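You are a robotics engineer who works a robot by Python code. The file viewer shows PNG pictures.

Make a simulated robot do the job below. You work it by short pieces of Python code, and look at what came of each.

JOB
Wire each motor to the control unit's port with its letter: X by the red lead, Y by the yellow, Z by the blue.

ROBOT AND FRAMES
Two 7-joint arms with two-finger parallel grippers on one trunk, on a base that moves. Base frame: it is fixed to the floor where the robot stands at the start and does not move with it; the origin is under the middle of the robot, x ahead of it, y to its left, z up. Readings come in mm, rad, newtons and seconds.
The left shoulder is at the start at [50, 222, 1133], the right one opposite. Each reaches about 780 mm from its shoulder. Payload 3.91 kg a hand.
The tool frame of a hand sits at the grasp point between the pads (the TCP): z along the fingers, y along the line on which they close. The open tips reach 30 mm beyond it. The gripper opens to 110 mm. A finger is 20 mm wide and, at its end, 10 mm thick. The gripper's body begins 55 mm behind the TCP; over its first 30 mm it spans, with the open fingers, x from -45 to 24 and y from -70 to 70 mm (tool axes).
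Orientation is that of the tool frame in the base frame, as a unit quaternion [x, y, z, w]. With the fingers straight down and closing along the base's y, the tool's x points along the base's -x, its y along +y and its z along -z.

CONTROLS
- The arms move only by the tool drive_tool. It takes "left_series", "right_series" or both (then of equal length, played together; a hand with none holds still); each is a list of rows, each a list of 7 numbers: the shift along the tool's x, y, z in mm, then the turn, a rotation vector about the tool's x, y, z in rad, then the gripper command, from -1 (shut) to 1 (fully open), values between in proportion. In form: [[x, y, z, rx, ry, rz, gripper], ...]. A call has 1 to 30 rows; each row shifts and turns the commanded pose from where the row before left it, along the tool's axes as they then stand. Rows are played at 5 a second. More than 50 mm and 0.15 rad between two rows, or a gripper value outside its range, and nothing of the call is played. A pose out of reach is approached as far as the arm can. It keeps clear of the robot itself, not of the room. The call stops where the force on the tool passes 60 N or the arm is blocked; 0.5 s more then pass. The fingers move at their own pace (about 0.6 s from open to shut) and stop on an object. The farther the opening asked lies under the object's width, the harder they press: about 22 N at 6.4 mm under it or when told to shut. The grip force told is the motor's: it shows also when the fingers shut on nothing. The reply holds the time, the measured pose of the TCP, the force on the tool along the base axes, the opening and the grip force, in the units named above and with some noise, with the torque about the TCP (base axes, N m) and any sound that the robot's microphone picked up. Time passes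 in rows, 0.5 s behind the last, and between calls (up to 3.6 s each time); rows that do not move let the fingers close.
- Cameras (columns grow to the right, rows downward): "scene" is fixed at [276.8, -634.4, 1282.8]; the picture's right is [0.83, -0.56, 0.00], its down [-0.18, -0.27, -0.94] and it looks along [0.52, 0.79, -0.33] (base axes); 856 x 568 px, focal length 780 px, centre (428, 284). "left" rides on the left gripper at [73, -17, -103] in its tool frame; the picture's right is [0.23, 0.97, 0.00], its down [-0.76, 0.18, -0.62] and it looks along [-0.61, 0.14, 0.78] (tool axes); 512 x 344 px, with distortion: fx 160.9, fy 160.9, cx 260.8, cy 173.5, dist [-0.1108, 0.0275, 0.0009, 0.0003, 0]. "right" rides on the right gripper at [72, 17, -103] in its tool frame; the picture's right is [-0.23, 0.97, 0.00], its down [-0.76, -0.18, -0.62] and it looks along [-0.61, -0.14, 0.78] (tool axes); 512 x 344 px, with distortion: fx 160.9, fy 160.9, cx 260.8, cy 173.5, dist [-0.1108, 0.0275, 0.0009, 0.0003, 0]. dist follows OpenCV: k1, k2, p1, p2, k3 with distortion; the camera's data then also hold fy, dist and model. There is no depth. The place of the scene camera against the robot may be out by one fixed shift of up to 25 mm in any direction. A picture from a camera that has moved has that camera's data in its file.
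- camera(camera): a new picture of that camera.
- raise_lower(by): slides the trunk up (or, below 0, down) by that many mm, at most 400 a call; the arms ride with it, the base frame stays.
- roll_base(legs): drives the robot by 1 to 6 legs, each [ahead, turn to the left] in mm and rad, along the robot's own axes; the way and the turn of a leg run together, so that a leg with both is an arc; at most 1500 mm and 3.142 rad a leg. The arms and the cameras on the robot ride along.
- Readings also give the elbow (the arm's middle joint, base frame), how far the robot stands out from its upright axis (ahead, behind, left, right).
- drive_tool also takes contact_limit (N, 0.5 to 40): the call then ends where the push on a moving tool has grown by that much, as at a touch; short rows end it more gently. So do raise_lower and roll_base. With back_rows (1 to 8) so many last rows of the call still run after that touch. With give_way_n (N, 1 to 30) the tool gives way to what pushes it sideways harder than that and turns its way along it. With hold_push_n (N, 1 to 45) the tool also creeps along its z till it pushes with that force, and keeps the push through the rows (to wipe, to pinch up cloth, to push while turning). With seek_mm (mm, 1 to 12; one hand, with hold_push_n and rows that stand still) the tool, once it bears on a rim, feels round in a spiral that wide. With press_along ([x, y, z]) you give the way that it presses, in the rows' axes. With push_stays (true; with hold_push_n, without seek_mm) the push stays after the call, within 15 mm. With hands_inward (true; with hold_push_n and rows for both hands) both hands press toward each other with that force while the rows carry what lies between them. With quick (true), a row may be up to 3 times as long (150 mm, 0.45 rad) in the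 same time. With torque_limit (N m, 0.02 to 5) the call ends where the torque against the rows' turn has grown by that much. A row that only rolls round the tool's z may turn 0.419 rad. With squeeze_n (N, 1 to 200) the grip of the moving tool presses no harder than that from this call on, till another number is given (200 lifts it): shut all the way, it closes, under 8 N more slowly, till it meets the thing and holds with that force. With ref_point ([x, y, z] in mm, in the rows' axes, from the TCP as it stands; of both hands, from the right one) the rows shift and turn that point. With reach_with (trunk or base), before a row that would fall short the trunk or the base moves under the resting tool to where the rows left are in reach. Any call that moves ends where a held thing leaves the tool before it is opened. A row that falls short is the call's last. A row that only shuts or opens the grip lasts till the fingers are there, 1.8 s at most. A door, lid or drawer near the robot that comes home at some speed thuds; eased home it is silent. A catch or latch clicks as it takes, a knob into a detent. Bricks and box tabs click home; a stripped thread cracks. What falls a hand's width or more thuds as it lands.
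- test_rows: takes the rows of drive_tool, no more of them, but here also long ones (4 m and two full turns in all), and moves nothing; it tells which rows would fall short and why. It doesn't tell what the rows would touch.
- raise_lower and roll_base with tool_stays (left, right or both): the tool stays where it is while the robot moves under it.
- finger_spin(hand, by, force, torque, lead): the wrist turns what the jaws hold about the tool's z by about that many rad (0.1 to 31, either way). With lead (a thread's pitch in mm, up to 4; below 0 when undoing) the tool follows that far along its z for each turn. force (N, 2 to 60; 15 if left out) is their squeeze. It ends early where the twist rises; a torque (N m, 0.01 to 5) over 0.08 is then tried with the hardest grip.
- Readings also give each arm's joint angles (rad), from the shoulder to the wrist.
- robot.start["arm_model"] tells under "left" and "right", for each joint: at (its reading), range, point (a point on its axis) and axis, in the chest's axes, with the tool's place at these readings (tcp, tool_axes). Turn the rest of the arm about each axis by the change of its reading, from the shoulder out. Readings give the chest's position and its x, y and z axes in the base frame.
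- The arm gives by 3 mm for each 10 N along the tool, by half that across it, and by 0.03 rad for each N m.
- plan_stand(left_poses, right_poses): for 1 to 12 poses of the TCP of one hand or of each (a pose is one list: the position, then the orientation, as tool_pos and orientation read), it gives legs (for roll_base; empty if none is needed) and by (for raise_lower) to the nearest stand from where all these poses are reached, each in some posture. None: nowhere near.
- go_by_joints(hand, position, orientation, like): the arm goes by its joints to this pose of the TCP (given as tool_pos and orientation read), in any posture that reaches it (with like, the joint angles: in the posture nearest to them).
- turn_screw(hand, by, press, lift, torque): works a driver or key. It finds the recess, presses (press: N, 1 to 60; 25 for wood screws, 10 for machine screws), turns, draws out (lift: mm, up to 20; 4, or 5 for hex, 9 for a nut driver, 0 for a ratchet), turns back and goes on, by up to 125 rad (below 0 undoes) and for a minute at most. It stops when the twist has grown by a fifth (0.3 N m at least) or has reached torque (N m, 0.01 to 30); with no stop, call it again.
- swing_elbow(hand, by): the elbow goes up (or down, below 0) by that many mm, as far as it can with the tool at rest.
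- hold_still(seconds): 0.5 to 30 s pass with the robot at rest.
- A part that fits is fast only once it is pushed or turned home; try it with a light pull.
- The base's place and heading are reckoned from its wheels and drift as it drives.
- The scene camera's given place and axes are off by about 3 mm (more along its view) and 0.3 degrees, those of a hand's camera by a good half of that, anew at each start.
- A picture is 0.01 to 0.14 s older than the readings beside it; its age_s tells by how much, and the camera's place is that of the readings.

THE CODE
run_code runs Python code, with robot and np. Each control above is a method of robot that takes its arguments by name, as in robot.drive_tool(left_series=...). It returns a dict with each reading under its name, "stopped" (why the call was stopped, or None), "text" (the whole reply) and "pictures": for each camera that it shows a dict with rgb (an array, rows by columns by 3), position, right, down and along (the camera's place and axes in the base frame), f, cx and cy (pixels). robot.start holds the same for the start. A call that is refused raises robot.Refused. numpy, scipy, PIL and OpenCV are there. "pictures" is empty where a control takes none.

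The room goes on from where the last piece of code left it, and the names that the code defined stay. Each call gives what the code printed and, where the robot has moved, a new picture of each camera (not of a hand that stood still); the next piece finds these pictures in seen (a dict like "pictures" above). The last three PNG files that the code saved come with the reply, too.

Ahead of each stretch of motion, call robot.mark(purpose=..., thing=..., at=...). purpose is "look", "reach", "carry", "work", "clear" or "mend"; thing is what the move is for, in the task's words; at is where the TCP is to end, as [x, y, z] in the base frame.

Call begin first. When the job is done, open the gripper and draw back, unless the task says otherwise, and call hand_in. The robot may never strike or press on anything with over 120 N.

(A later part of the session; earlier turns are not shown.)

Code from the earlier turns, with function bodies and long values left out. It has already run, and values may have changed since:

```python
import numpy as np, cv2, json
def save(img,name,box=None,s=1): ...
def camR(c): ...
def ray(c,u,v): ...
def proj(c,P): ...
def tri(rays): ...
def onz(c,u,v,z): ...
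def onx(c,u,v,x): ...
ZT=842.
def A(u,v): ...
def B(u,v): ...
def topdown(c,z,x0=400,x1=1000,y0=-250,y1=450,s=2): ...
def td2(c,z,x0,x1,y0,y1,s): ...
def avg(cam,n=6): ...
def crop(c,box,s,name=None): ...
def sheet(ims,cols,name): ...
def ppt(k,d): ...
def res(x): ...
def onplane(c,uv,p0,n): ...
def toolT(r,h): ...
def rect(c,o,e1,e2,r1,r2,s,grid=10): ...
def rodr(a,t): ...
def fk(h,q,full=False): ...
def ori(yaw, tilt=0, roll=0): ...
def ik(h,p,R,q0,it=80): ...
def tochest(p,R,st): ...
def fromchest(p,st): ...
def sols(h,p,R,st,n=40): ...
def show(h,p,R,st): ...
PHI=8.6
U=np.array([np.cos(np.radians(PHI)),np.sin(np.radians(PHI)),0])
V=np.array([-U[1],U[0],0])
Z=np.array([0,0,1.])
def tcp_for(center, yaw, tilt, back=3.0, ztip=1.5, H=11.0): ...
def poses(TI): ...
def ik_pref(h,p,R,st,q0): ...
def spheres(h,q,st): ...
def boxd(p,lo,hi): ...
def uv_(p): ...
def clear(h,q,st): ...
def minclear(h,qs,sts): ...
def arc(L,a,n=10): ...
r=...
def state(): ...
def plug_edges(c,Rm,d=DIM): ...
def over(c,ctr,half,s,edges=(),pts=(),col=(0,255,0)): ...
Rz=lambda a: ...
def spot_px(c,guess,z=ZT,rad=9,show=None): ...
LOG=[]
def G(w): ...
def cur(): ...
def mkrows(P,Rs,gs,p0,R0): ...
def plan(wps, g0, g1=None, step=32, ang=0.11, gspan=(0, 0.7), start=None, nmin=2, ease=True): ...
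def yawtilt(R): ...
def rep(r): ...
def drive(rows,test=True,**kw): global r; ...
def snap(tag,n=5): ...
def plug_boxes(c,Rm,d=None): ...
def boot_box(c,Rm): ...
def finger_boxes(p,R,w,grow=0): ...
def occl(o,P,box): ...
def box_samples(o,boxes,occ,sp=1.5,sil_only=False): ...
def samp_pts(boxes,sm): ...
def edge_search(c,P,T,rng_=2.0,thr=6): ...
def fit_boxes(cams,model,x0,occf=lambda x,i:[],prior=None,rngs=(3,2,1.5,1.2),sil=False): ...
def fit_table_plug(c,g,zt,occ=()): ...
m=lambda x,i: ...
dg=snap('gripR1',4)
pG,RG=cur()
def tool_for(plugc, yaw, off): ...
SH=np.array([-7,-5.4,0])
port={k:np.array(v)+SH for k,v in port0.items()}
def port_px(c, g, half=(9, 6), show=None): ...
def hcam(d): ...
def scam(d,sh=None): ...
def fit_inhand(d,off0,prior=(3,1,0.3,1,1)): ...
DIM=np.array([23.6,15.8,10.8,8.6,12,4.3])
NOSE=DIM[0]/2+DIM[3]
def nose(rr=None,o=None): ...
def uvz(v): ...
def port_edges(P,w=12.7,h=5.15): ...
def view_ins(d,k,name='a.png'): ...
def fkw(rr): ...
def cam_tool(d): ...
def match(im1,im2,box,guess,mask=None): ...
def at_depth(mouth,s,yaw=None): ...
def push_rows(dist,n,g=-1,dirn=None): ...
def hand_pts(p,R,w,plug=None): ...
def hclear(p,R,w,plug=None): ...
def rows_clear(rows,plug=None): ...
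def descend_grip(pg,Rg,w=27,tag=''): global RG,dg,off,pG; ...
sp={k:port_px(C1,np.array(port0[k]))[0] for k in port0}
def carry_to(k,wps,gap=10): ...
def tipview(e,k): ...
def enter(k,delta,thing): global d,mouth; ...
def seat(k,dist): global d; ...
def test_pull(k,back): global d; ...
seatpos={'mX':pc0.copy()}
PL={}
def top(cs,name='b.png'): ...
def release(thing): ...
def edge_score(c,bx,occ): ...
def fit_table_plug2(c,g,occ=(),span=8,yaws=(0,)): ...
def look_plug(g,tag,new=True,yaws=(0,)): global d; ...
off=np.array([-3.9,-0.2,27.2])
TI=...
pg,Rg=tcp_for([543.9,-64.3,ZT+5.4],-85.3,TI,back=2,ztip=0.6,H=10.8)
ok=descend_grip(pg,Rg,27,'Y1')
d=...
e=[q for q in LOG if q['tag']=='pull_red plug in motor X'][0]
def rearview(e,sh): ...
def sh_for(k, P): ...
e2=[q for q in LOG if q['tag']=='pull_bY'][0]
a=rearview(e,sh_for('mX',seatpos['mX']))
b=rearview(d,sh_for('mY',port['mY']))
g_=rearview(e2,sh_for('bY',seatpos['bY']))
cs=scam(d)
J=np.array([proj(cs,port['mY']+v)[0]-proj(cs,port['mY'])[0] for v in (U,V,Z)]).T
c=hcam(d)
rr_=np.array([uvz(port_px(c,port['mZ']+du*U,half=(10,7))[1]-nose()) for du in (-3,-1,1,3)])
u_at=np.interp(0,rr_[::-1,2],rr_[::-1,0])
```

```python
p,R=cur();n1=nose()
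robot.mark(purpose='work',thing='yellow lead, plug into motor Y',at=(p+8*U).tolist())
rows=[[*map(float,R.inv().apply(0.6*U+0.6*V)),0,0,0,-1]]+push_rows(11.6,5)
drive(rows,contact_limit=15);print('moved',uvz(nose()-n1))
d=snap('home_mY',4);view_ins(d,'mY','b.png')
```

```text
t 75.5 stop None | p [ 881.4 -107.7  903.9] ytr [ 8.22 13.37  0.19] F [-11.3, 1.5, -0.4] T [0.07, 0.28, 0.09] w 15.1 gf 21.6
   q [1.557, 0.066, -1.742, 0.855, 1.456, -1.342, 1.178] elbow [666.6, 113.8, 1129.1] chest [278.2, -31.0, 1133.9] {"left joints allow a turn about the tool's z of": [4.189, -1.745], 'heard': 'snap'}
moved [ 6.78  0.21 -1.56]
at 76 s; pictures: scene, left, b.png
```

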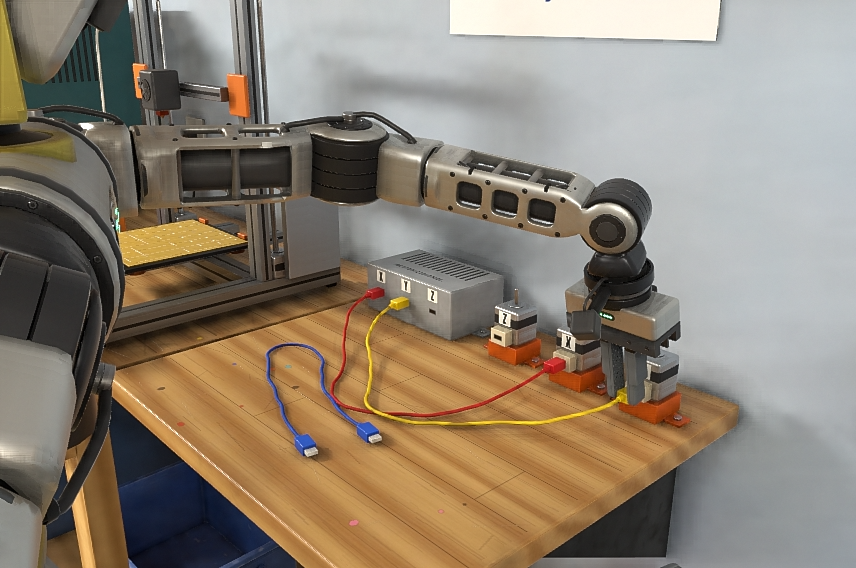

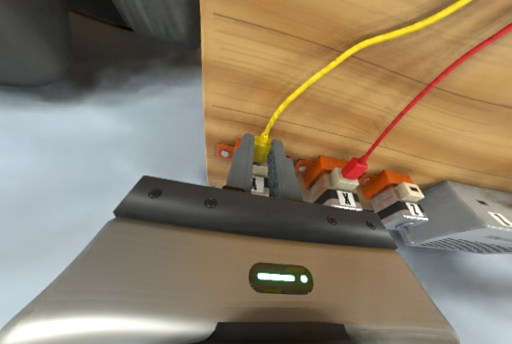

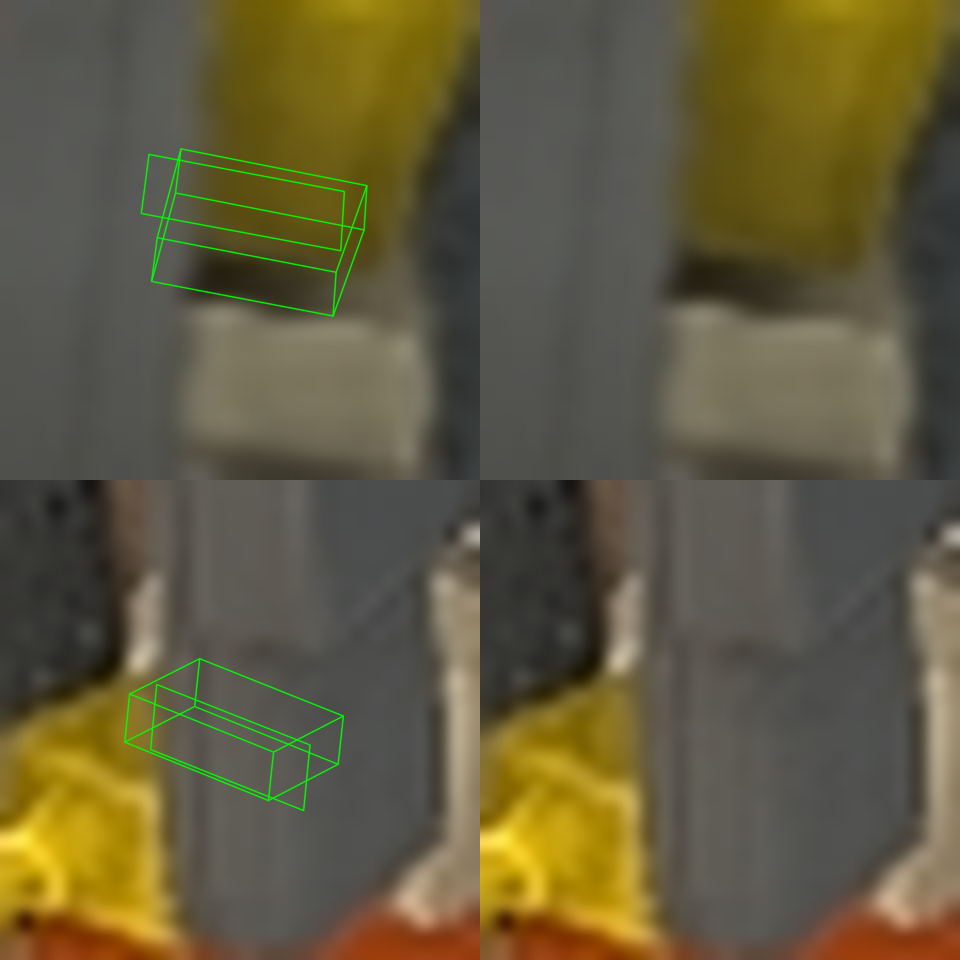

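```python
F,mv=test_pull('yellow plug in motor Y',7.8);d['tag']='pull_mY';d['off']=off.copy();d['TI']=TI
seatpos['mY']=cur()[0]+cur()[1].apply(off)+U*DIM[0]/2;print(seatpos)
cs=scam(d,np.array([-6,-5.4,0]));ims=[]
for k in ('B1','B2'):
    x,e=fit_table_plug2(cs,PL[k],span=5);PL[k]=x;print(k,x,e)
    ims.append(over(cs,[x[0],x[1],ZT+5],35,9,plug_edges([x[0],x[1],ZT+5.4],Rz(x[2]))))
sheet(ims,2,'a.png');top(cs)
stn=(280,-31,-12.14,1134)
for k in ('B1','B2'):
    for ti in (14,8,3):
        p,R=tcp_for([PL[k][0],PL[k][1]+4.5,ZT+5.4],PL[k][2],ti,back=2,ztip=0.6,H=10.8)
        q,e,mg=ik_pref('left',p,R,stn,[1.6,0.8,-1.9,2.3,1.3,-1.1,0.1]);print(k,ti,q,round(e,1))
```

```text
t 76.3 stop None | p [ 880.9 -107.6  903.5] ytr [ 8.21 14.28  0.01] F [2.7, -0.5, -1.0] T [-0.07, -0.06, -0.02] w 15.1 gf 22.1
   q [1.56, 0.084, -1.745, 0.899, 1.436, -1.332, 1.21] elbow [668.6, 116.7, 1129.0] chest [280.7, -30.6, 1134.9] {"left joints allow a turn about the tool's z of": [4.189, -1.745]}
pull N 2.594874557105061 moved [-0.04  0.08  0.07]
{'mX': array([887.26,  -0.83, 875.7 ]), 'bY': array([843.17, 285.63, 876.72]), 'mY': array([ 902.04, -104.67,  876.22])}
B1 [567.15  38.95 -93.72] 0.31446151921904897
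B2 [635.92  25.23 -91.34] 0.2673488812662938
B1 14 [ 1.7   0.99 -2.08  2.5   1.25 -1.04  0.13] 0.0
B1 8 [ 1.69  0.88 -2.04  2.48  1.29 -1.14  0.2 ] 0.0
B1 3 [ 1.7   0.79 -2.03  2.45  1.33 -1.21  0.26] 0.0
B2 14 [ 1.7   0.93 -2.02  2.26  1.42 -1.01 -0.05] 0.0
B2 8 [ 1.71  0.84 -2.01  2.23  1.43 -1.11  0.01] 0.0
B2 3 [ 1.7   0.77 -1.98  2.2   1.45 -1.2   0.06] 0.0
at 76 s; pictures: scene, a.png, b.png
```

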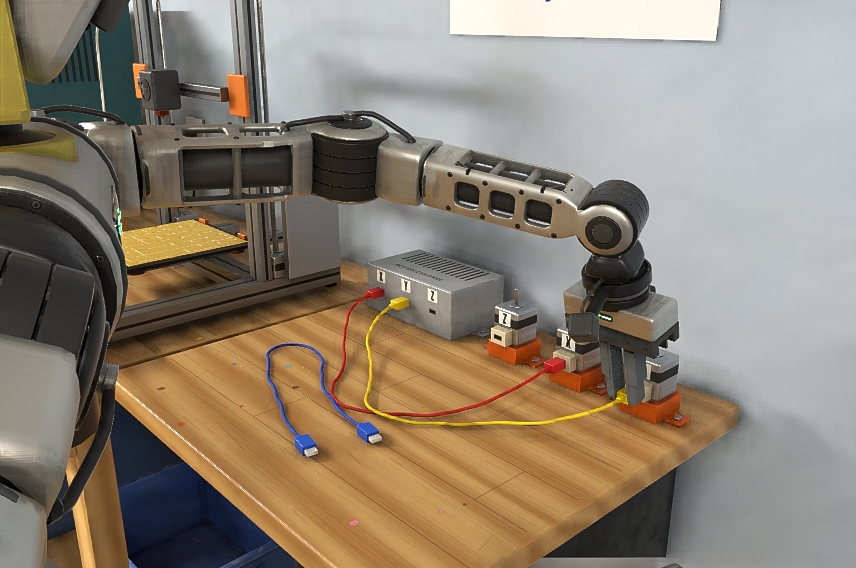

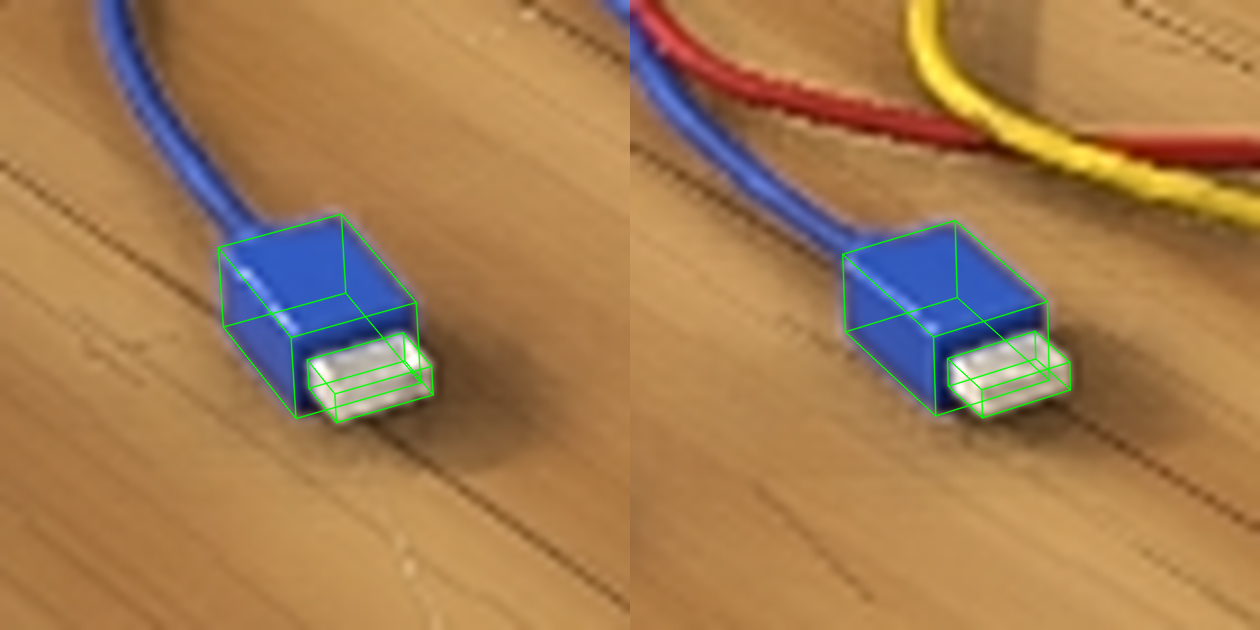

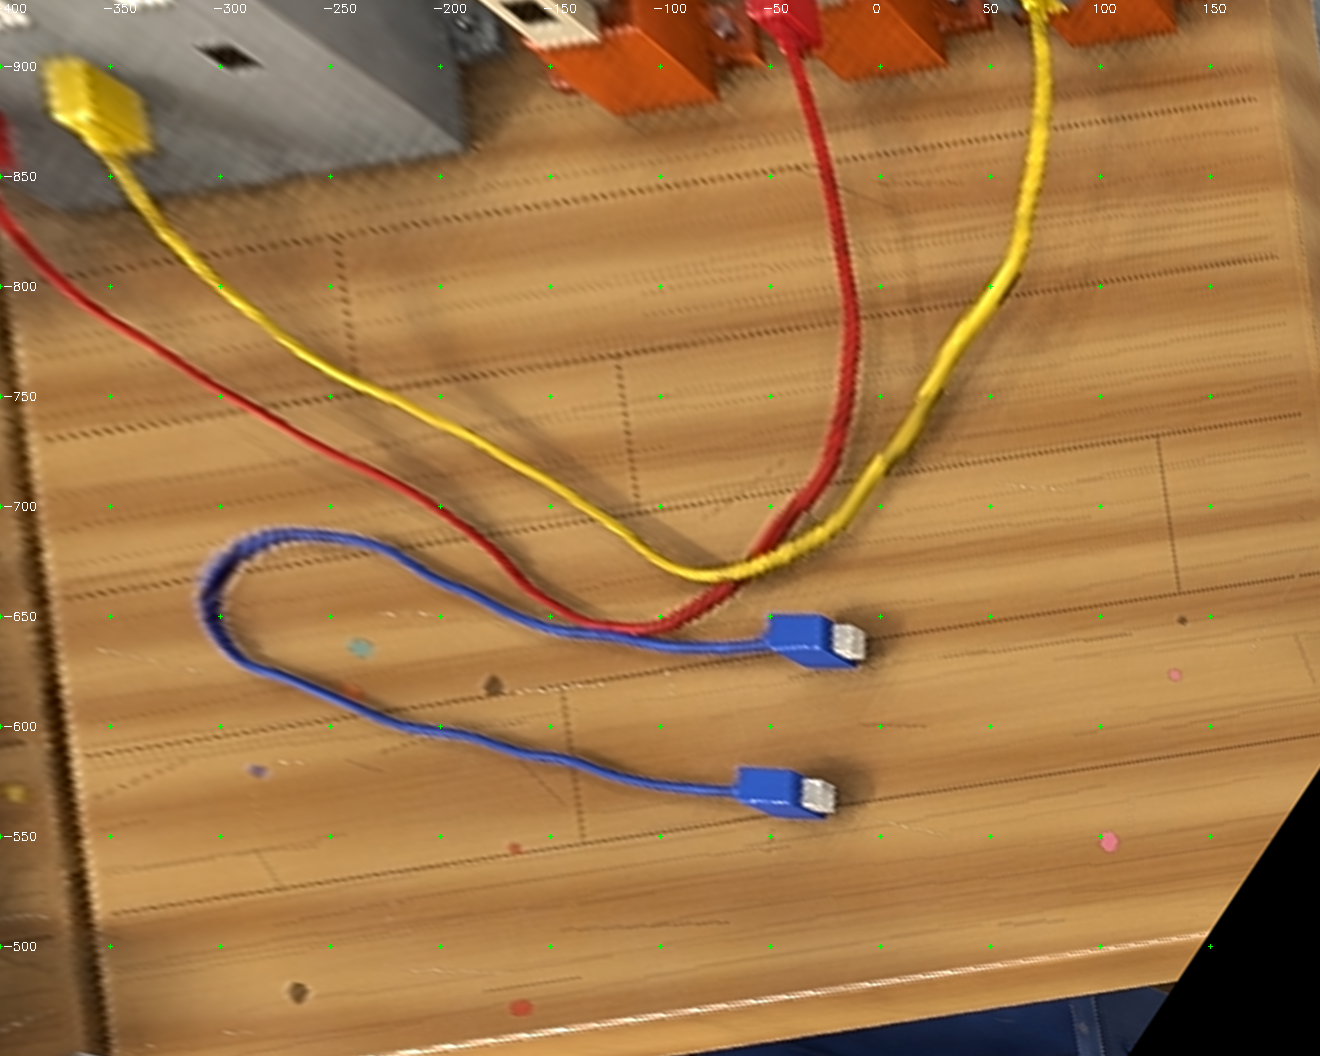

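```python
assert F>1 and mv[0]>-2
release('yellow lead, plug in motor Y')
g=PL['B2']+[-1,5,0];TI=14
pg,Rg=tcp_for([g[0],g[1],ZT+5.4],g[2],TI,back=2,ztip=0.6,H=10.8)
robot.mark(purpose='reach',thing='blue lead, first plug',at=pg.tolist())
p,R=cur()
rows=plan([(p+[-14,0,26],ori(PHI-2,TI)),(np.array([760,-40,936]),ori(-42,TI)),(pg+[14,-8,42],ori(g[2]+6,TI)),(pg+[0,0,22],Rg)],G(30),step=36,ang=0.12)
cl=rows_clear(rows);print(len(rows),cl)
if min(c[0] for c in cl[1:])>8 and drive(rows): x=look_plug(g,'preB2')
```

```text
t 76.9 stop None | p [ 878.9 -107.3  903.8] ytr [ 8.22 14.29  0.13] F [0.2, 0.8, 0.3] T [-0.01, 0.0, 0.02] w 30.0 gf 0.0
   q [1.56, 0.091, -1.747, 0.916, 1.433, -1.332, 1.222] elbow [665.2, 119.9, 1127.3] chest [280.2, -30.5, 1134.9] {'left_mean force': [1.3, -0.41, -0.27], 'right_mean force': [0.06, 0.01, 0.16], "left joints allow a turn about the tool's z of": [4.189, -1.745]}
18 [(19.9, 'mYc', 49.7), (36.5, 'mYc', 57.5), (48.3, 'mYc', 59.1), (60.5, 'mYc', 60.3), (73.4, 'mYc', 61.2), (78.1, 'mXc', 61.8), (83.8, 'mXc', 62.2), (92.1, 'mXc', 62.4), (102.8, 'mXc', 62.5), (115.4, 'mXc', 62.3), (129.0, 'mXc', 61.4), (140.4, 'mX', 59.7), (151.9, 'mX', 57.2), (164.4, 'mX', 53.7), (175.6, 'mZ', 49.4), (183.4, 'mZ', 44.0), (187.6, 'mZc', 32.5), (188.1, 'mZc', 22.6)]
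t 80.9 stop None | p [635.1  36.4 895.1] ytr [-91.23  14.3   -0.01] F [0.0, -0.6, 0.4] T [0.0, 0.04, 0.01] w 30.0 gf 0.0
   q [1.553, 0.969, -1.791, 2.276, 1.422, -1.15, -0.059] elbow [605.5, 366.7, 1132.0] chest [281.1, -30.7, 1139.4] {"left joints allow a turn about the tool's z of": [2.967, -2.967]}
plug [634.15  31.74 -88.86] 0.33903014847010954
at 81 s; pictures: scene, left, b.png
```

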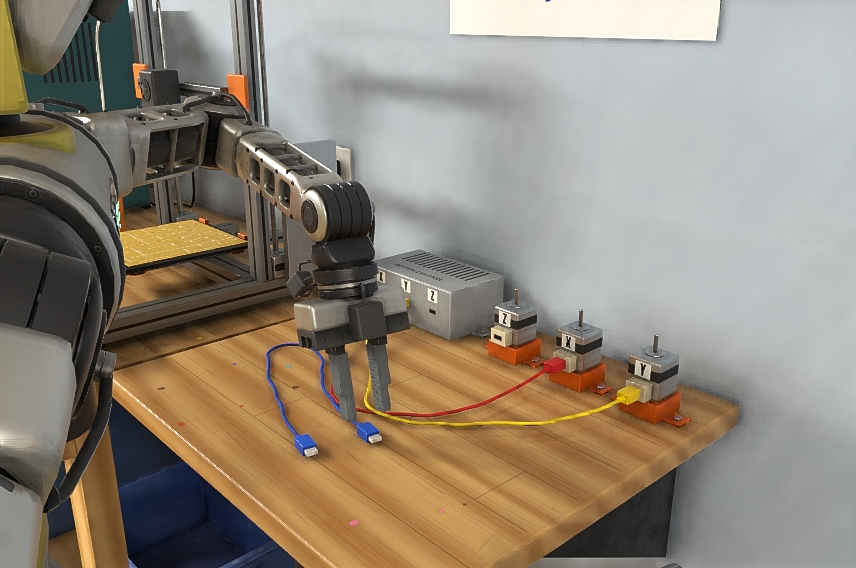

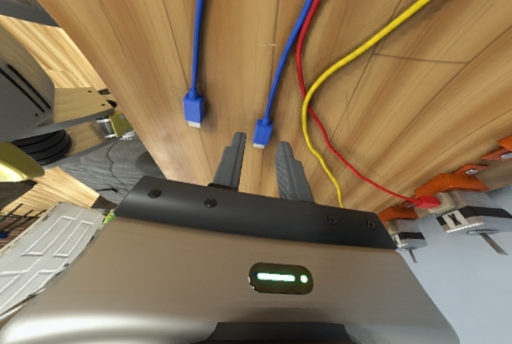

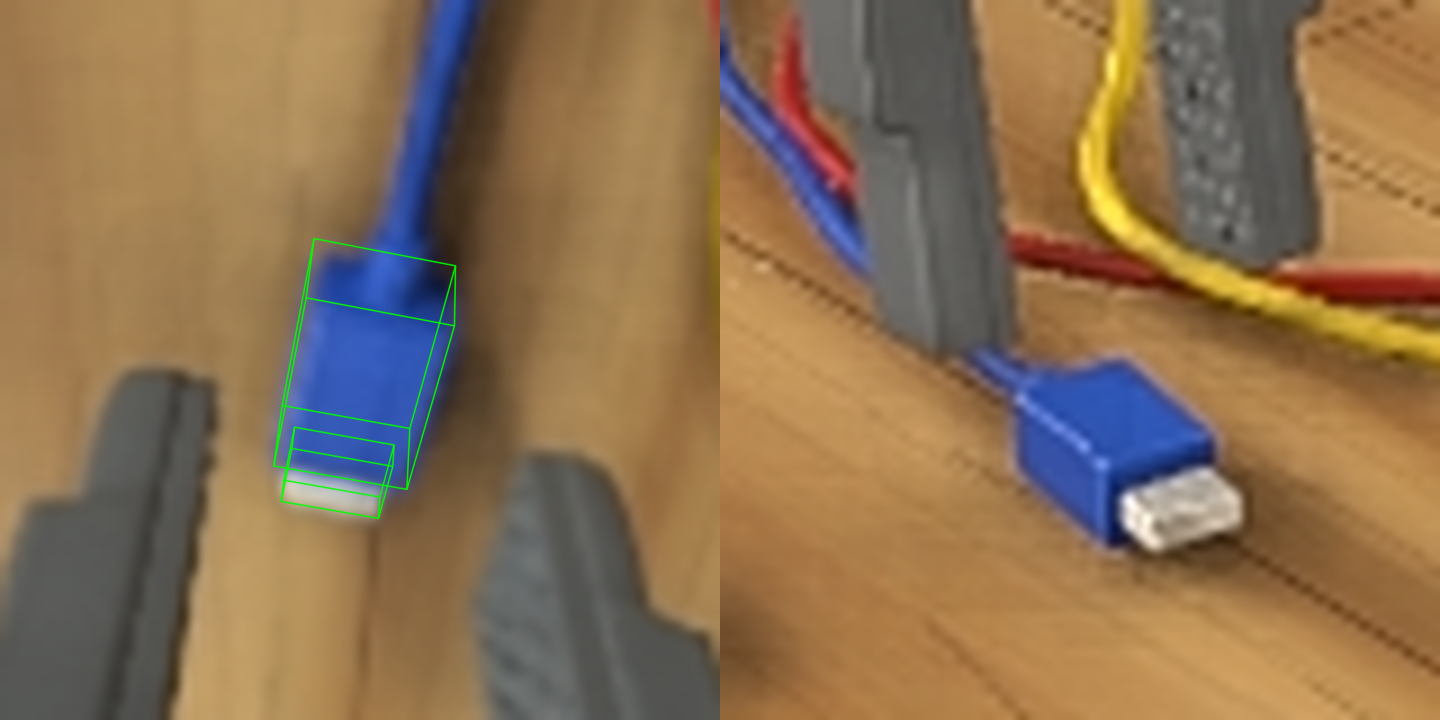

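```python
pg,Rg=tcp_for([634.4,31.0,ZT+5.4],-90.5,TI,back=2,ztip=0.6,H=10.8)
ok=descend_grip(pg,Rg,26,'B2');print(ok)
if ok:
    off[1]=-0.2
    port['bY']=np.array([844.6,285.7,876.2]);port['bZ']=port['bY']-58.0*V
    pt,Rt=tool_for(port['bZ']-U*(NOSE+8),PHI,off)
    robot.mark(purpose='carry',thing='blue lead, to control unit port Z',at=tool_for(port['bZ']-U*12,PHI,off)[0].tolist())
    rows,cl=carry_to('bZ',[(pG+[2,3,42],ori(-88,TI)),(np.array([700,68,952]),ori(-56,TI)),(np.array([765,150,942]),ori(-22,TI)),(pt-20*U-12*V+7*Z,ori(PHI-4,TI))],gap=8)
    if drive(rows):
        print('nose-port',uvz(nose()-port['bZ']))
        d=snap('pre_bZ',6);view_ins(d,'bZ','b.png')
        sheet([crop(dg['L'],(240,122,290,182),11),crop(d['L'],(240,122,290,182),11)],2,'c.png')
```

```text
t 82.3 stop None | p [633.   42.2 875.2] ytr [-90.32  13.81   0.04] F [0.4, 0.6, -0.6] T [0.02, -0.01, 0.0] w 26.2 gf 0.0
   q [1.506, 0.974, -1.82, 2.267, 1.354, -1.124, -0.045] elbow [605.8, 366.2, 1124.3] chest [281.2, -30.7, 1139.4] {"left joints allow a turn about the tool's z of": [2.967, -2.967]}
t 82.9 stop None | p [632.8  42.2 875.2] ytr [-90.31  13.73   0.12] F [-0.4, 0.6, -0.1] T [0.05, 0.0, 0.02] w 15.1 gf 22.2
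   q [1.506, 0.974, -1.82, 2.267, 1.354, -1.124, -0.045] elbow [605.8, 366.2, 1124.3] chest [281.1, -30.7, 1139.4] {'left_mean force': [0.61, -0.16, 0.23], 'right_mean force': [-0.3, -0.17, 0.13], "left joints allow a turn about the tool's z of": [2.967, -2.967]}
off [-4.34 -0.85 29.67] [ 2.14 -0.85  0.   -0.52 -0.46] 0.39877477798806954 nose beyond finger 5.936512361567994
True
20 [(189.5, 'mZc', 14.5), (195.8, 'mZ', 38.6), (196.6, 'mZ', 49.3), (193.3, 'mZ', 58.2), (184.3, 'mZ', 65.3), (172.7, 'mZ', 70.3), (161.8, 'mZ', 73.0), (152.2, 'mZ', 73.5), (139.4, 'mZc', 72.9), (123.8, 'mZc', 71.6), (108.4, 'mZc', 69.9), (95.5, 'mZc', 67.7), (87.5, 'mZ', 65.2), (74.8, 'unit', 62.3), (61.9, 'unit', 57.2), (52.3, 'unit', 50.4), (44.6, 'unit', 42.6), (34.9, 'unit', 34.7), (21.5, 'unit', 28.7), (11.7, 'unit', 25.5)]
t 87.4 stop None | p [815.2 220.5 902.6] ytr [ 8.31 13.82 -0.08] F [0.4, -0.2, -0.2] T [-0.02, -0.02, 0.01] w 15.2 gf 21.7
   q [1.545, 1.175, -1.714, 1.778, 1.319, -1.274, 1.014] elbow [562.3, 408.9, 1134.3] chest [281.1, -30.6, 1139.7] {"left joints allow a turn about the tool's z of": [4.014, -1.92]}
nose-port [-7.12 -2.47 -1.44]
at 87 s; pictures: scene, left, a.png, b.png, c.png
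```

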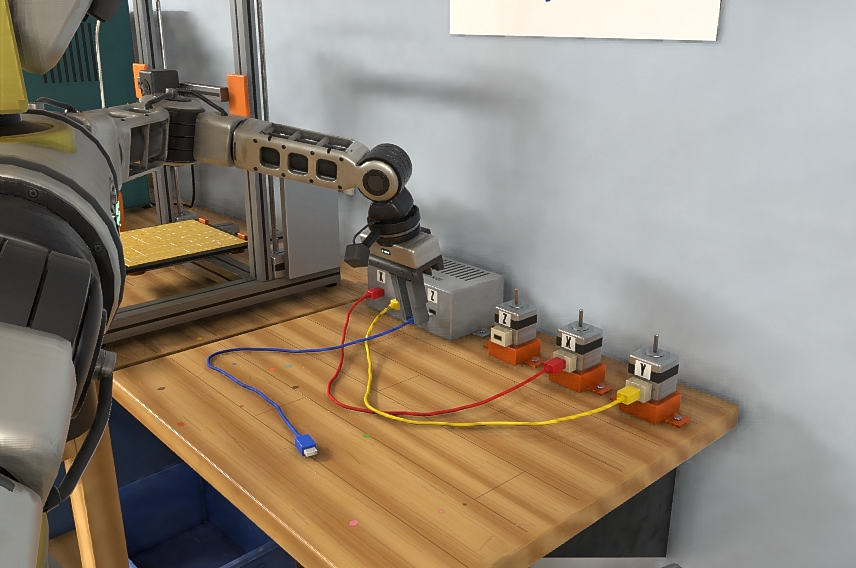

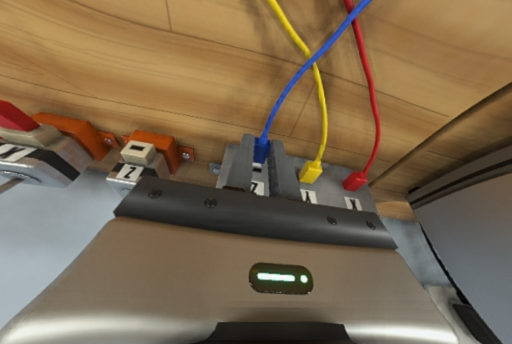

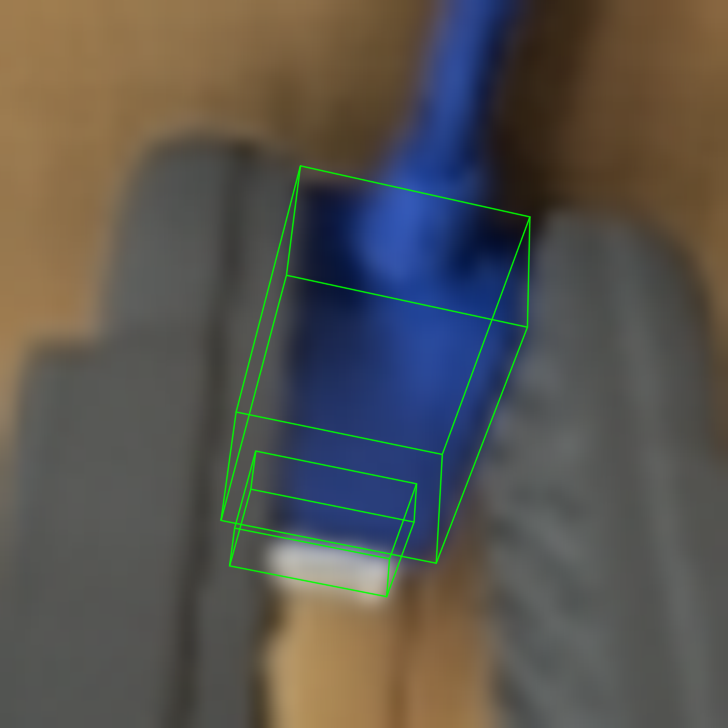

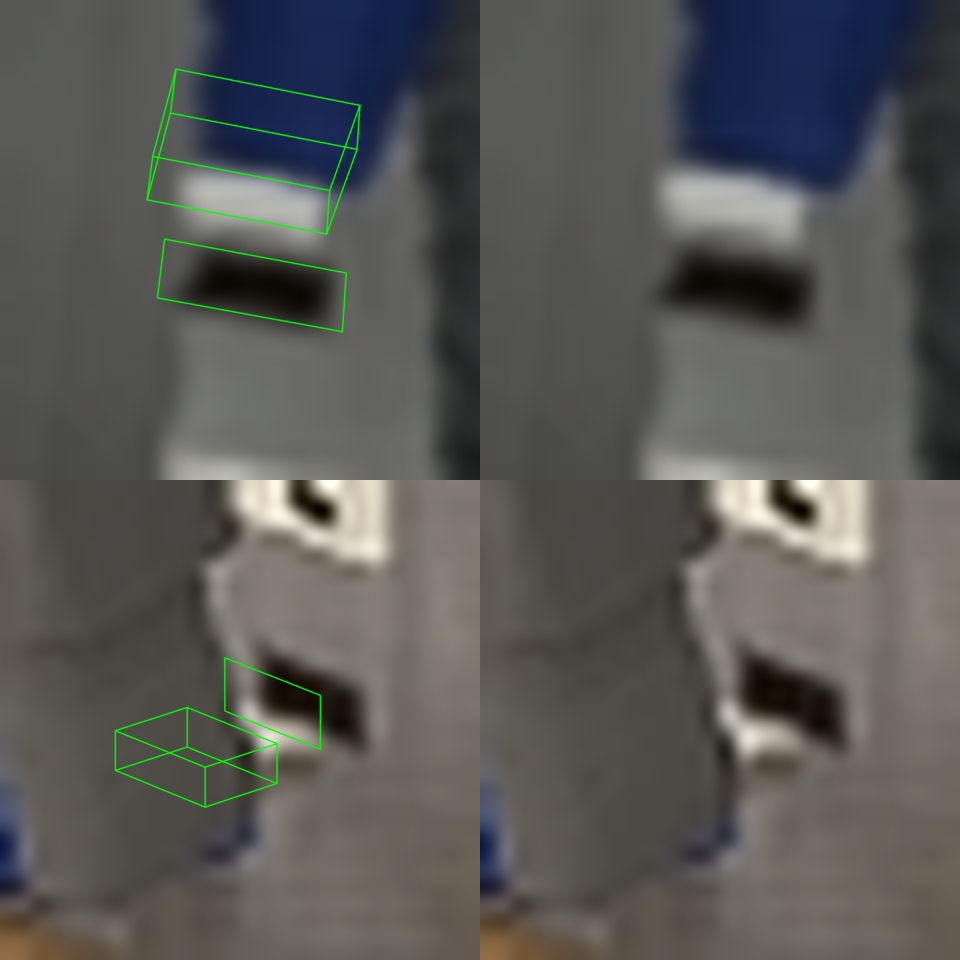

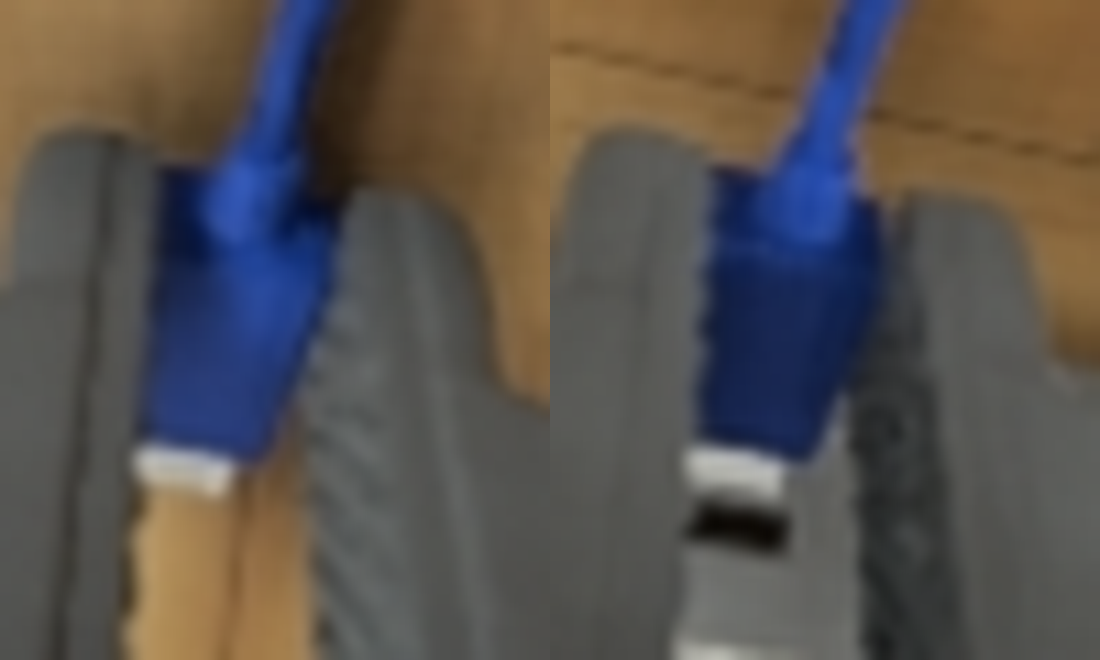

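```python
dep=enter('bZ',(6.5,2.0,1.2),'blue lead, plug into control unit port Z')
view_ins(d,'bZ','b.png')
c=hcam(d)
rr_=np.array([uvz(port_px(c,port['mZ']+du*U,half=(10,7))[1]-nose()) for du in (-3,-1,1,3)]);print(rr_)
```

```text
t 89.3 stop stopped in row 7 (left hand): the force on the tool changed by as much as was asked; the commanded pose now lies on the row's line, as far along as the tool got | p [825.8 224.7 903.4] ytr [ 8.89 13.82 -0.04] F [0.2, -0.2, -0.2] T [0.01, 0.04, -0.01] w 15.1 gf 22.5
   q [1.541, 1.161, -1.703, 1.737, 1.328, -1.276, 0.993] elbow [566.3, 407.7, 1132.8] chest [281.2, -30.7, 1139.7] {"left joints allow a turn about the tool's z of": [4.014, -1.92], 'stopped in row 7 (left hand)': "the force on the tool changed by as much as was asked; the commanded pose now lies on the row's line, as far along as the tool got"}
nose-mouth [ 4.61  0.91 -0.4 ]
[[  -6.9  -123.29    4.04]
 [  -4.9  -125.03    2.24]
 [  -2.9  -126.79    0.42]
 [  -0.9  -128.54   -1.35]]
at 89 s; pictures: scene, left, b.png
```

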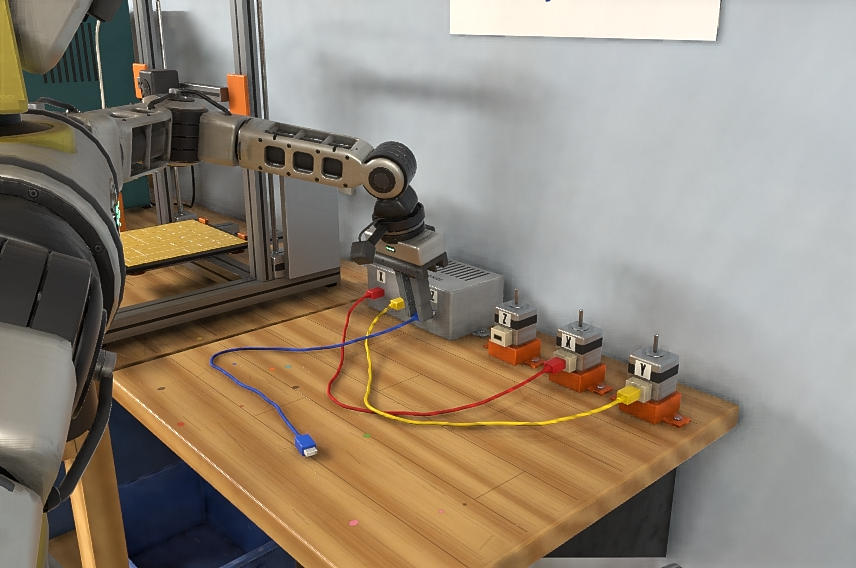

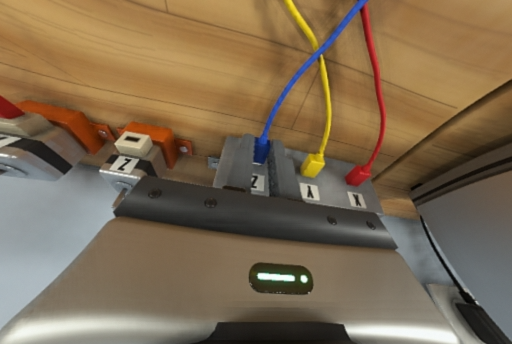

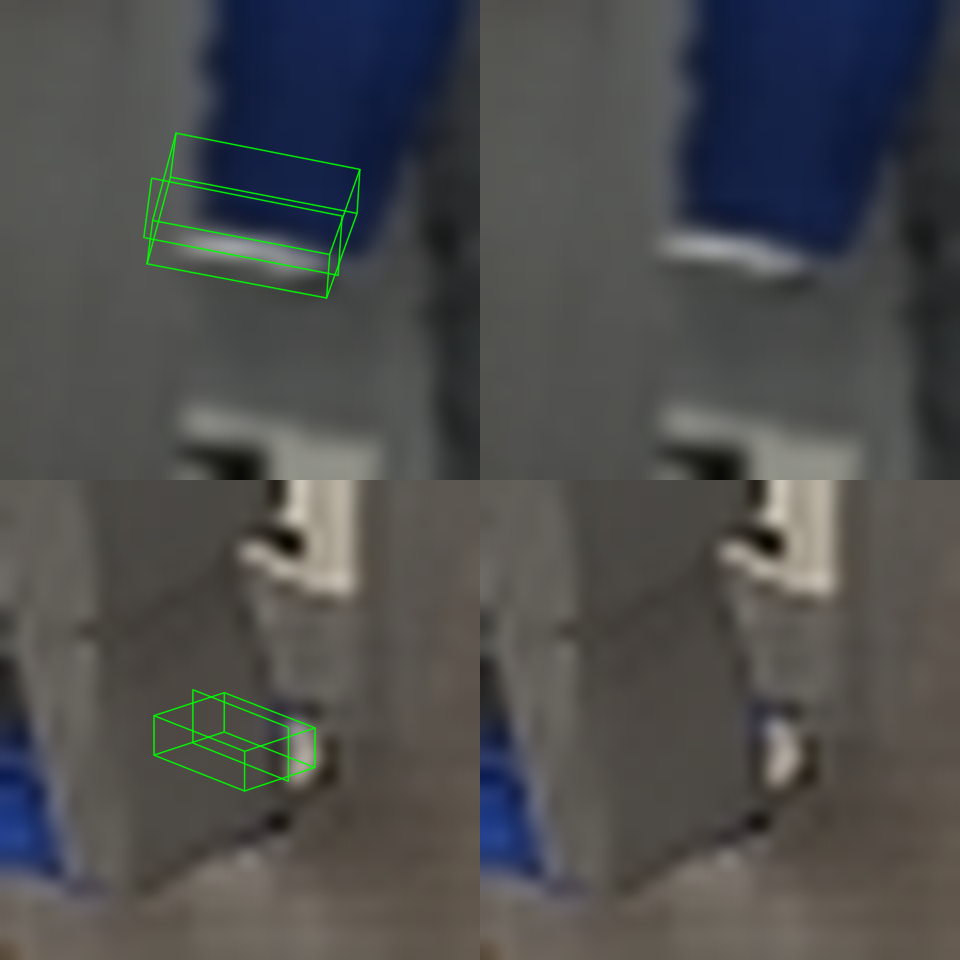

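```python
seat('bZ',10.0);ok='heard' in r
if ok:
    F,mv=test_pull('blue plug in port Z',7.3);d['tag']='pull_bZ';d['off']=off.copy();d['TI']=TI
    seatpos['bZ']=cur()[0]+cur()[1].apply(off)+U*DIM[0]/2;print(seatpos)
    cs=scam(d,np.array([-6,-5.4,0]));g,e=fit_table_plug2(cs,PL['B1'],span=6);print('B1',g,e)
    if F>1 and mv[0]>-2:
        release('blue lead, plug in port Z')
        g=g+[-1.2,5,0];TI=5
        pg,Rg=tcp_for([g[0],g[1],ZT+5.4],g[2],TI,back=2,ztip=0.6,H=10.8)
        robot.mark(purpose='reach',thing='blue lead, second plug',at=pg.tolist())
        p,R=cur()
        rows=plan([(p+[-14,-4,28],ori(PHI-2,13)),(np.array([700,125,940]),ori(-44,9)),(pg+[18,6,40],ori(g[2]+6,TI)),(pg+[0,0,22],Rg)],G(30),step=38,ang=0.12)
        cl=rows_clear(rows);print(len(rows),cl)
        if min(c[0] for c in cl[1:])>8 and drive(rows): x=look_plug(g,'preB1')
```

```text
t 90.6 stop None | p [831.  224.3 905.2] ytr [ 8.77 13.36 -0.1 ] F [-8.7, -1.7, 3.2] T [-0.07, 0.22, -0.03] w 15.1 gf 21.7
   q [1.539, 1.143, -1.698, 1.696, 1.347, -1.279, 0.965] elbow [568.6, 404.2, 1132.5] chest [278.7, -32.0, 1139.7] {"left joints allow a turn about the tool's z of": [4.014, -1.92], 'heard': 'snap'}
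nose-mouth [ 9.47 -0.36  1.15]
t 91.5 stop None | p [830.5 224.2 904.8] ytr [ 8.77 14.28 -0.17] F [4.4, -1.4, -1.1] T [-0.03, -0.12, -0.05] w 15.1 gf 22.1
   q [1.536, 1.155, -1.696, 1.721, 1.326, -1.271, 0.984] elbow [564.0, 404.4, 1134.9] chest [280.4, -30.9, 1140.7] {"left joints allow a turn about the tool's z of": [4.014, -1.92]}
pull N 4.141178595785632 moved [-0.06 -0.06  0.11]
{'mX': array([887.26,  -0.83, 875.7 ]), 'bY': array([843.17, 285.63, 876.72]), 'mY': array([ 902.04, -104.67,  876.22]), 'bZ': array([853.6 , 227.44, 877.11])}
B1 [567.33  39.15 -96.09] 0.2634555760172463
t 92.5 stop None | p [827.4 226.2 903.5] ytr [ 8.89 14.4  -0.08] F [0.5, -0.4, 0.5] T [0.01, -0.01, 0.03] w 29.9 gf 0.1
   q [1.534, 1.157, -1.696, 1.723, 1.325, -1.269, 0.983] elbow [567.5, 407.3, 1134.9] chest [280.7, -29.9, 1141.7] {'left_mean force': [0.46, -0.28, 0.3], 'right_mean force': [-0.04, 0.25, 0.24], "left joints allow a turn about the tool's z of": [4.014, -1.92]}
19 [(21.4, 'unit', 50.4), (35.1, 'unit', 59.5), (48.0, 'unit', 61.6), (61.2, 'unit', 63.2), (74.6, 'unit', 64.4), (88.4, 'unit', 65.3), (102.6, 'unit', 66.0), (118.0, 'unit', 66.4), (129.2, 'unit', 66.7), (143.4, 'unit', 66.7), (154.4, 'mZ', 66.0), (166.8, 'mZ', 64.3), (180.8, 'mZ', 61.7), (196.0, 'mZ', 58.2), (212.6, 'mZ', 53.8), (227.5, 'mZ', 48.4), (239.5, 'mZc', 42.1), (248.6, 'mZc', 31.3), (253.3, 'mZc', 22.6)]
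t 96.7 stop None | p [565.1  49.3 897.2] ytr [-95.94   5.13  -0.3 ] F [-0.6, -0.1, 0.0] T [0.0, 0.0, 0.0] w 29.9 gf 0.2
   q [1.491, 0.892, -1.73, 2.484, 1.356, -1.388, 0.145] elbow [618.8, 347.5, 1116.8] chest [279.7, -30.3, 1137.2] {"left joints allow a turn about the tool's z of": [3.142, -2.793]}
plug [566.66  44.59 -94.69] 0.3731175258861159
at 97 s; pictures: scene, left, b.png
```

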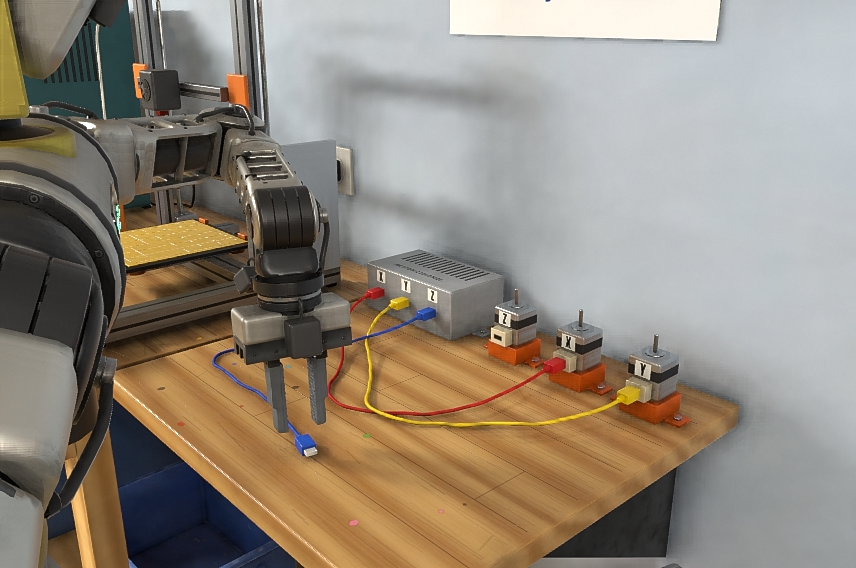

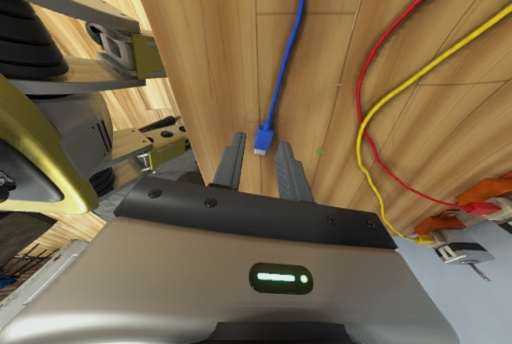

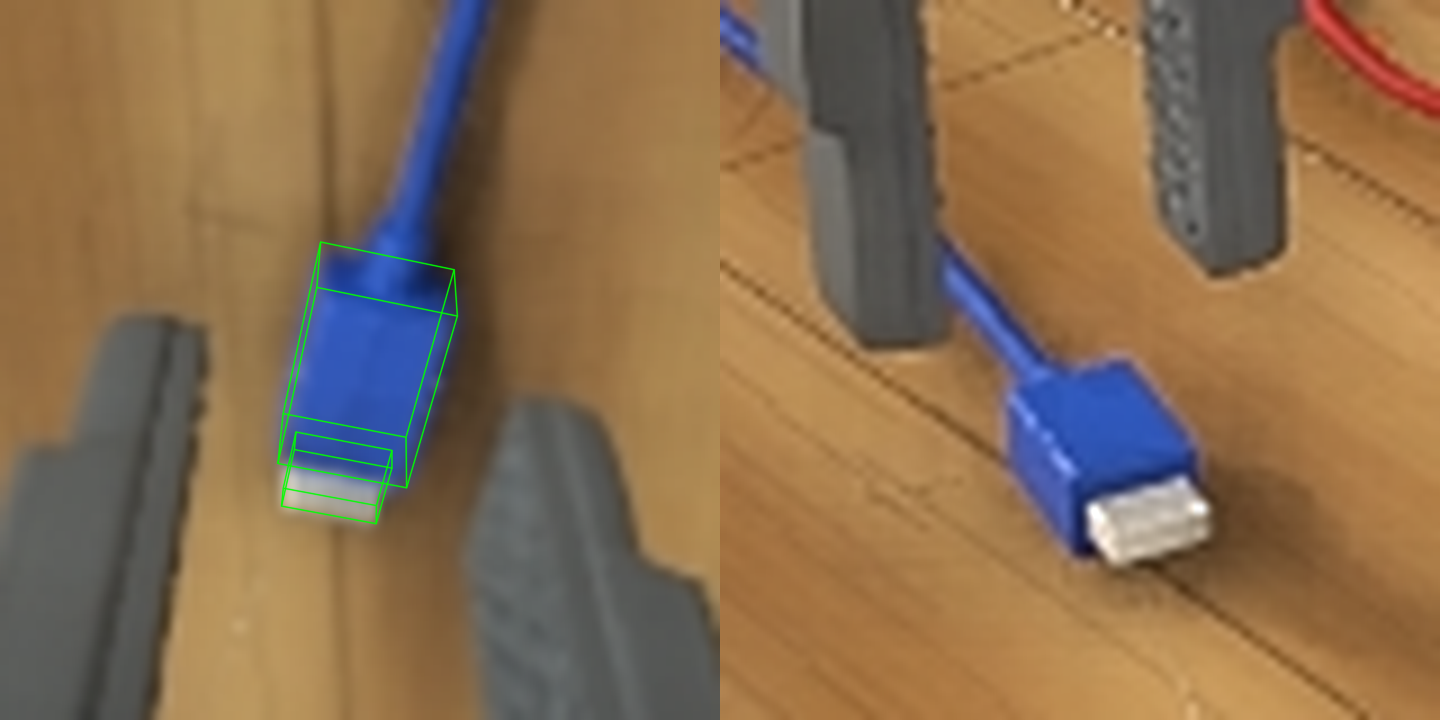

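```python
pg,Rg=tcp_for([566.8,44.2,ZT+5.4],-95.4,TI,back=2,ztip=0.8,H=10.8)
ok=descend_grip(pg,Rg,27,'B1');print(ok)
if ok:
    off[1]=-0.2
    port['mZ']=np.array([872.6,101.8,876.4])
    pt,Rt=tool_for(port['mZ']-U*(NOSE+9),PHI,off)
    robot.mark(purpose='carry',thing='blue lead, to motor Z',at=tool_for(port['mZ']-U*12,PHI,off)[0].tolist())
    rows,cl=carry_to('mZ',[(pG+[12,-6,42],ori(-91,TI)),(np.array([660,22,950]),ori(-58,TI)),(np.array([765,64,938]),ori(-22,TI)),(pt-20*U-6*V+6*Z,ori(PHI-4,TI))],gap=9)
    if drive(rows):
        print('nose-port',uvz(nose()-port['mZ']))
        d=snap('pre_mZ',6);d['off']=off.copy();d['TI']=TI;view_ins(d,'mZ','b.png')
        e=[q for q in LOG if q['tag']=='pull_mX'][0]
        a=rearview(e,sh_for('mX',seatpos['mX']));b=rearview(d,sh_for('mZ',port['mZ']))
        sheet([a[0],b[0],a[1],b[1]],2,'c.png')
        cs=scam(d);print(np.array([proj(cs,port['mZ']+v)[0]-proj(cs,port['mZ'])[0] for v in (U,V,Z)]).T)
```

```text
t 98.2 stop None | p [567.9  48.4 873.7] ytr [-95.61   4.56  -0.26] F [0.1, 0.1, -0.9] T [-0.02, 0.02, 0.04] w 27.0 gf 0.0
   q [1.433, 0.876, -1.775, 2.45, 1.264, -1.365, 0.15] elbow [620.9, 346.4, 1105.6] chest [279.7, -30.2, 1137.2] {"left joints allow a turn about the tool's z of": [3.316, -2.967]}
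t 98.8 stop None | p [567.9  48.4 873.6] ytr [-95.6    4.55  -0.1 ] F [-0.1, -0.5, 0.5] T [0.0, 0.0, 0.0] w 14.6 gf 22.1
   q [1.433, 0.876, -1.775, 2.45, 1.264, -1.365, 0.15] elbow [620.9, 346.4, 1105.6] chest [279.7, -30.2, 1137.2] {'left_mean force': [-0.04, -0.18, 0.51], 'right_mean force': [0.17, -0.03, 0.11], "left joints allow a turn about the tool's z of": [3.316, -2.967]}
off [-2.06 -0.74 26.45] [-0.23 -0.74 -0.    0.02 -0.05] 0.21572115900257824 nose beyond finger 3.5675868357365434
True
20 [(248.4, 'mZc', 15.9), (248.8, 'mZc', 40.0), (244.9, 'mZ', 50.5), (238.3, 'mZ', 59.3), (225.4, 'mX', 66.4), (211.3, 'mX', 71.4), (197.2, 'mX', 74.2), (183.5, 'mX', 74.8), (167.8, 'mZ', 74.1), (150.8, 'mZ', 72.7), (134.8, 'mZ', 70.7), (120.6, 'mZ', 68.2), (105.8, 'mZc', 65.4), (88.3, 'mZc', 62.4), (74.1, 'mZc', 57.8), (61.8, 'mZc', 51.4), (49.9, 'mZc', 44.0), (36.1, 'mZc', 36.4), (20.4, 'mZc', 30.5), (9.6, 'mZc', 27.4)]
t 103.2 stop None | p [840.4  96.3 901.1] ytr [ 8.6   5.03 -0.38] F [-0.6, 0.0, -1.6] T [-0.01, -0.01, 0.03] w 14.6 gf 21.7
   q [1.491, 0.764, -1.611, 1.492, 1.445, -1.426, 1.1] elbow [637.6, 313.3, 1118.8] chest [279.9, -32.6, 1139.7] {"left joints allow a turn about the tool's z of": [4.014, -1.92]}
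nose-port [-7.89 -1.   -1.45]
[[ 0.52 -0.55  0.02]
 [-0.2  -0.22 -0.7 ]]
at 103 s; pictures: scene, left, a.png, b.png, c.png
```

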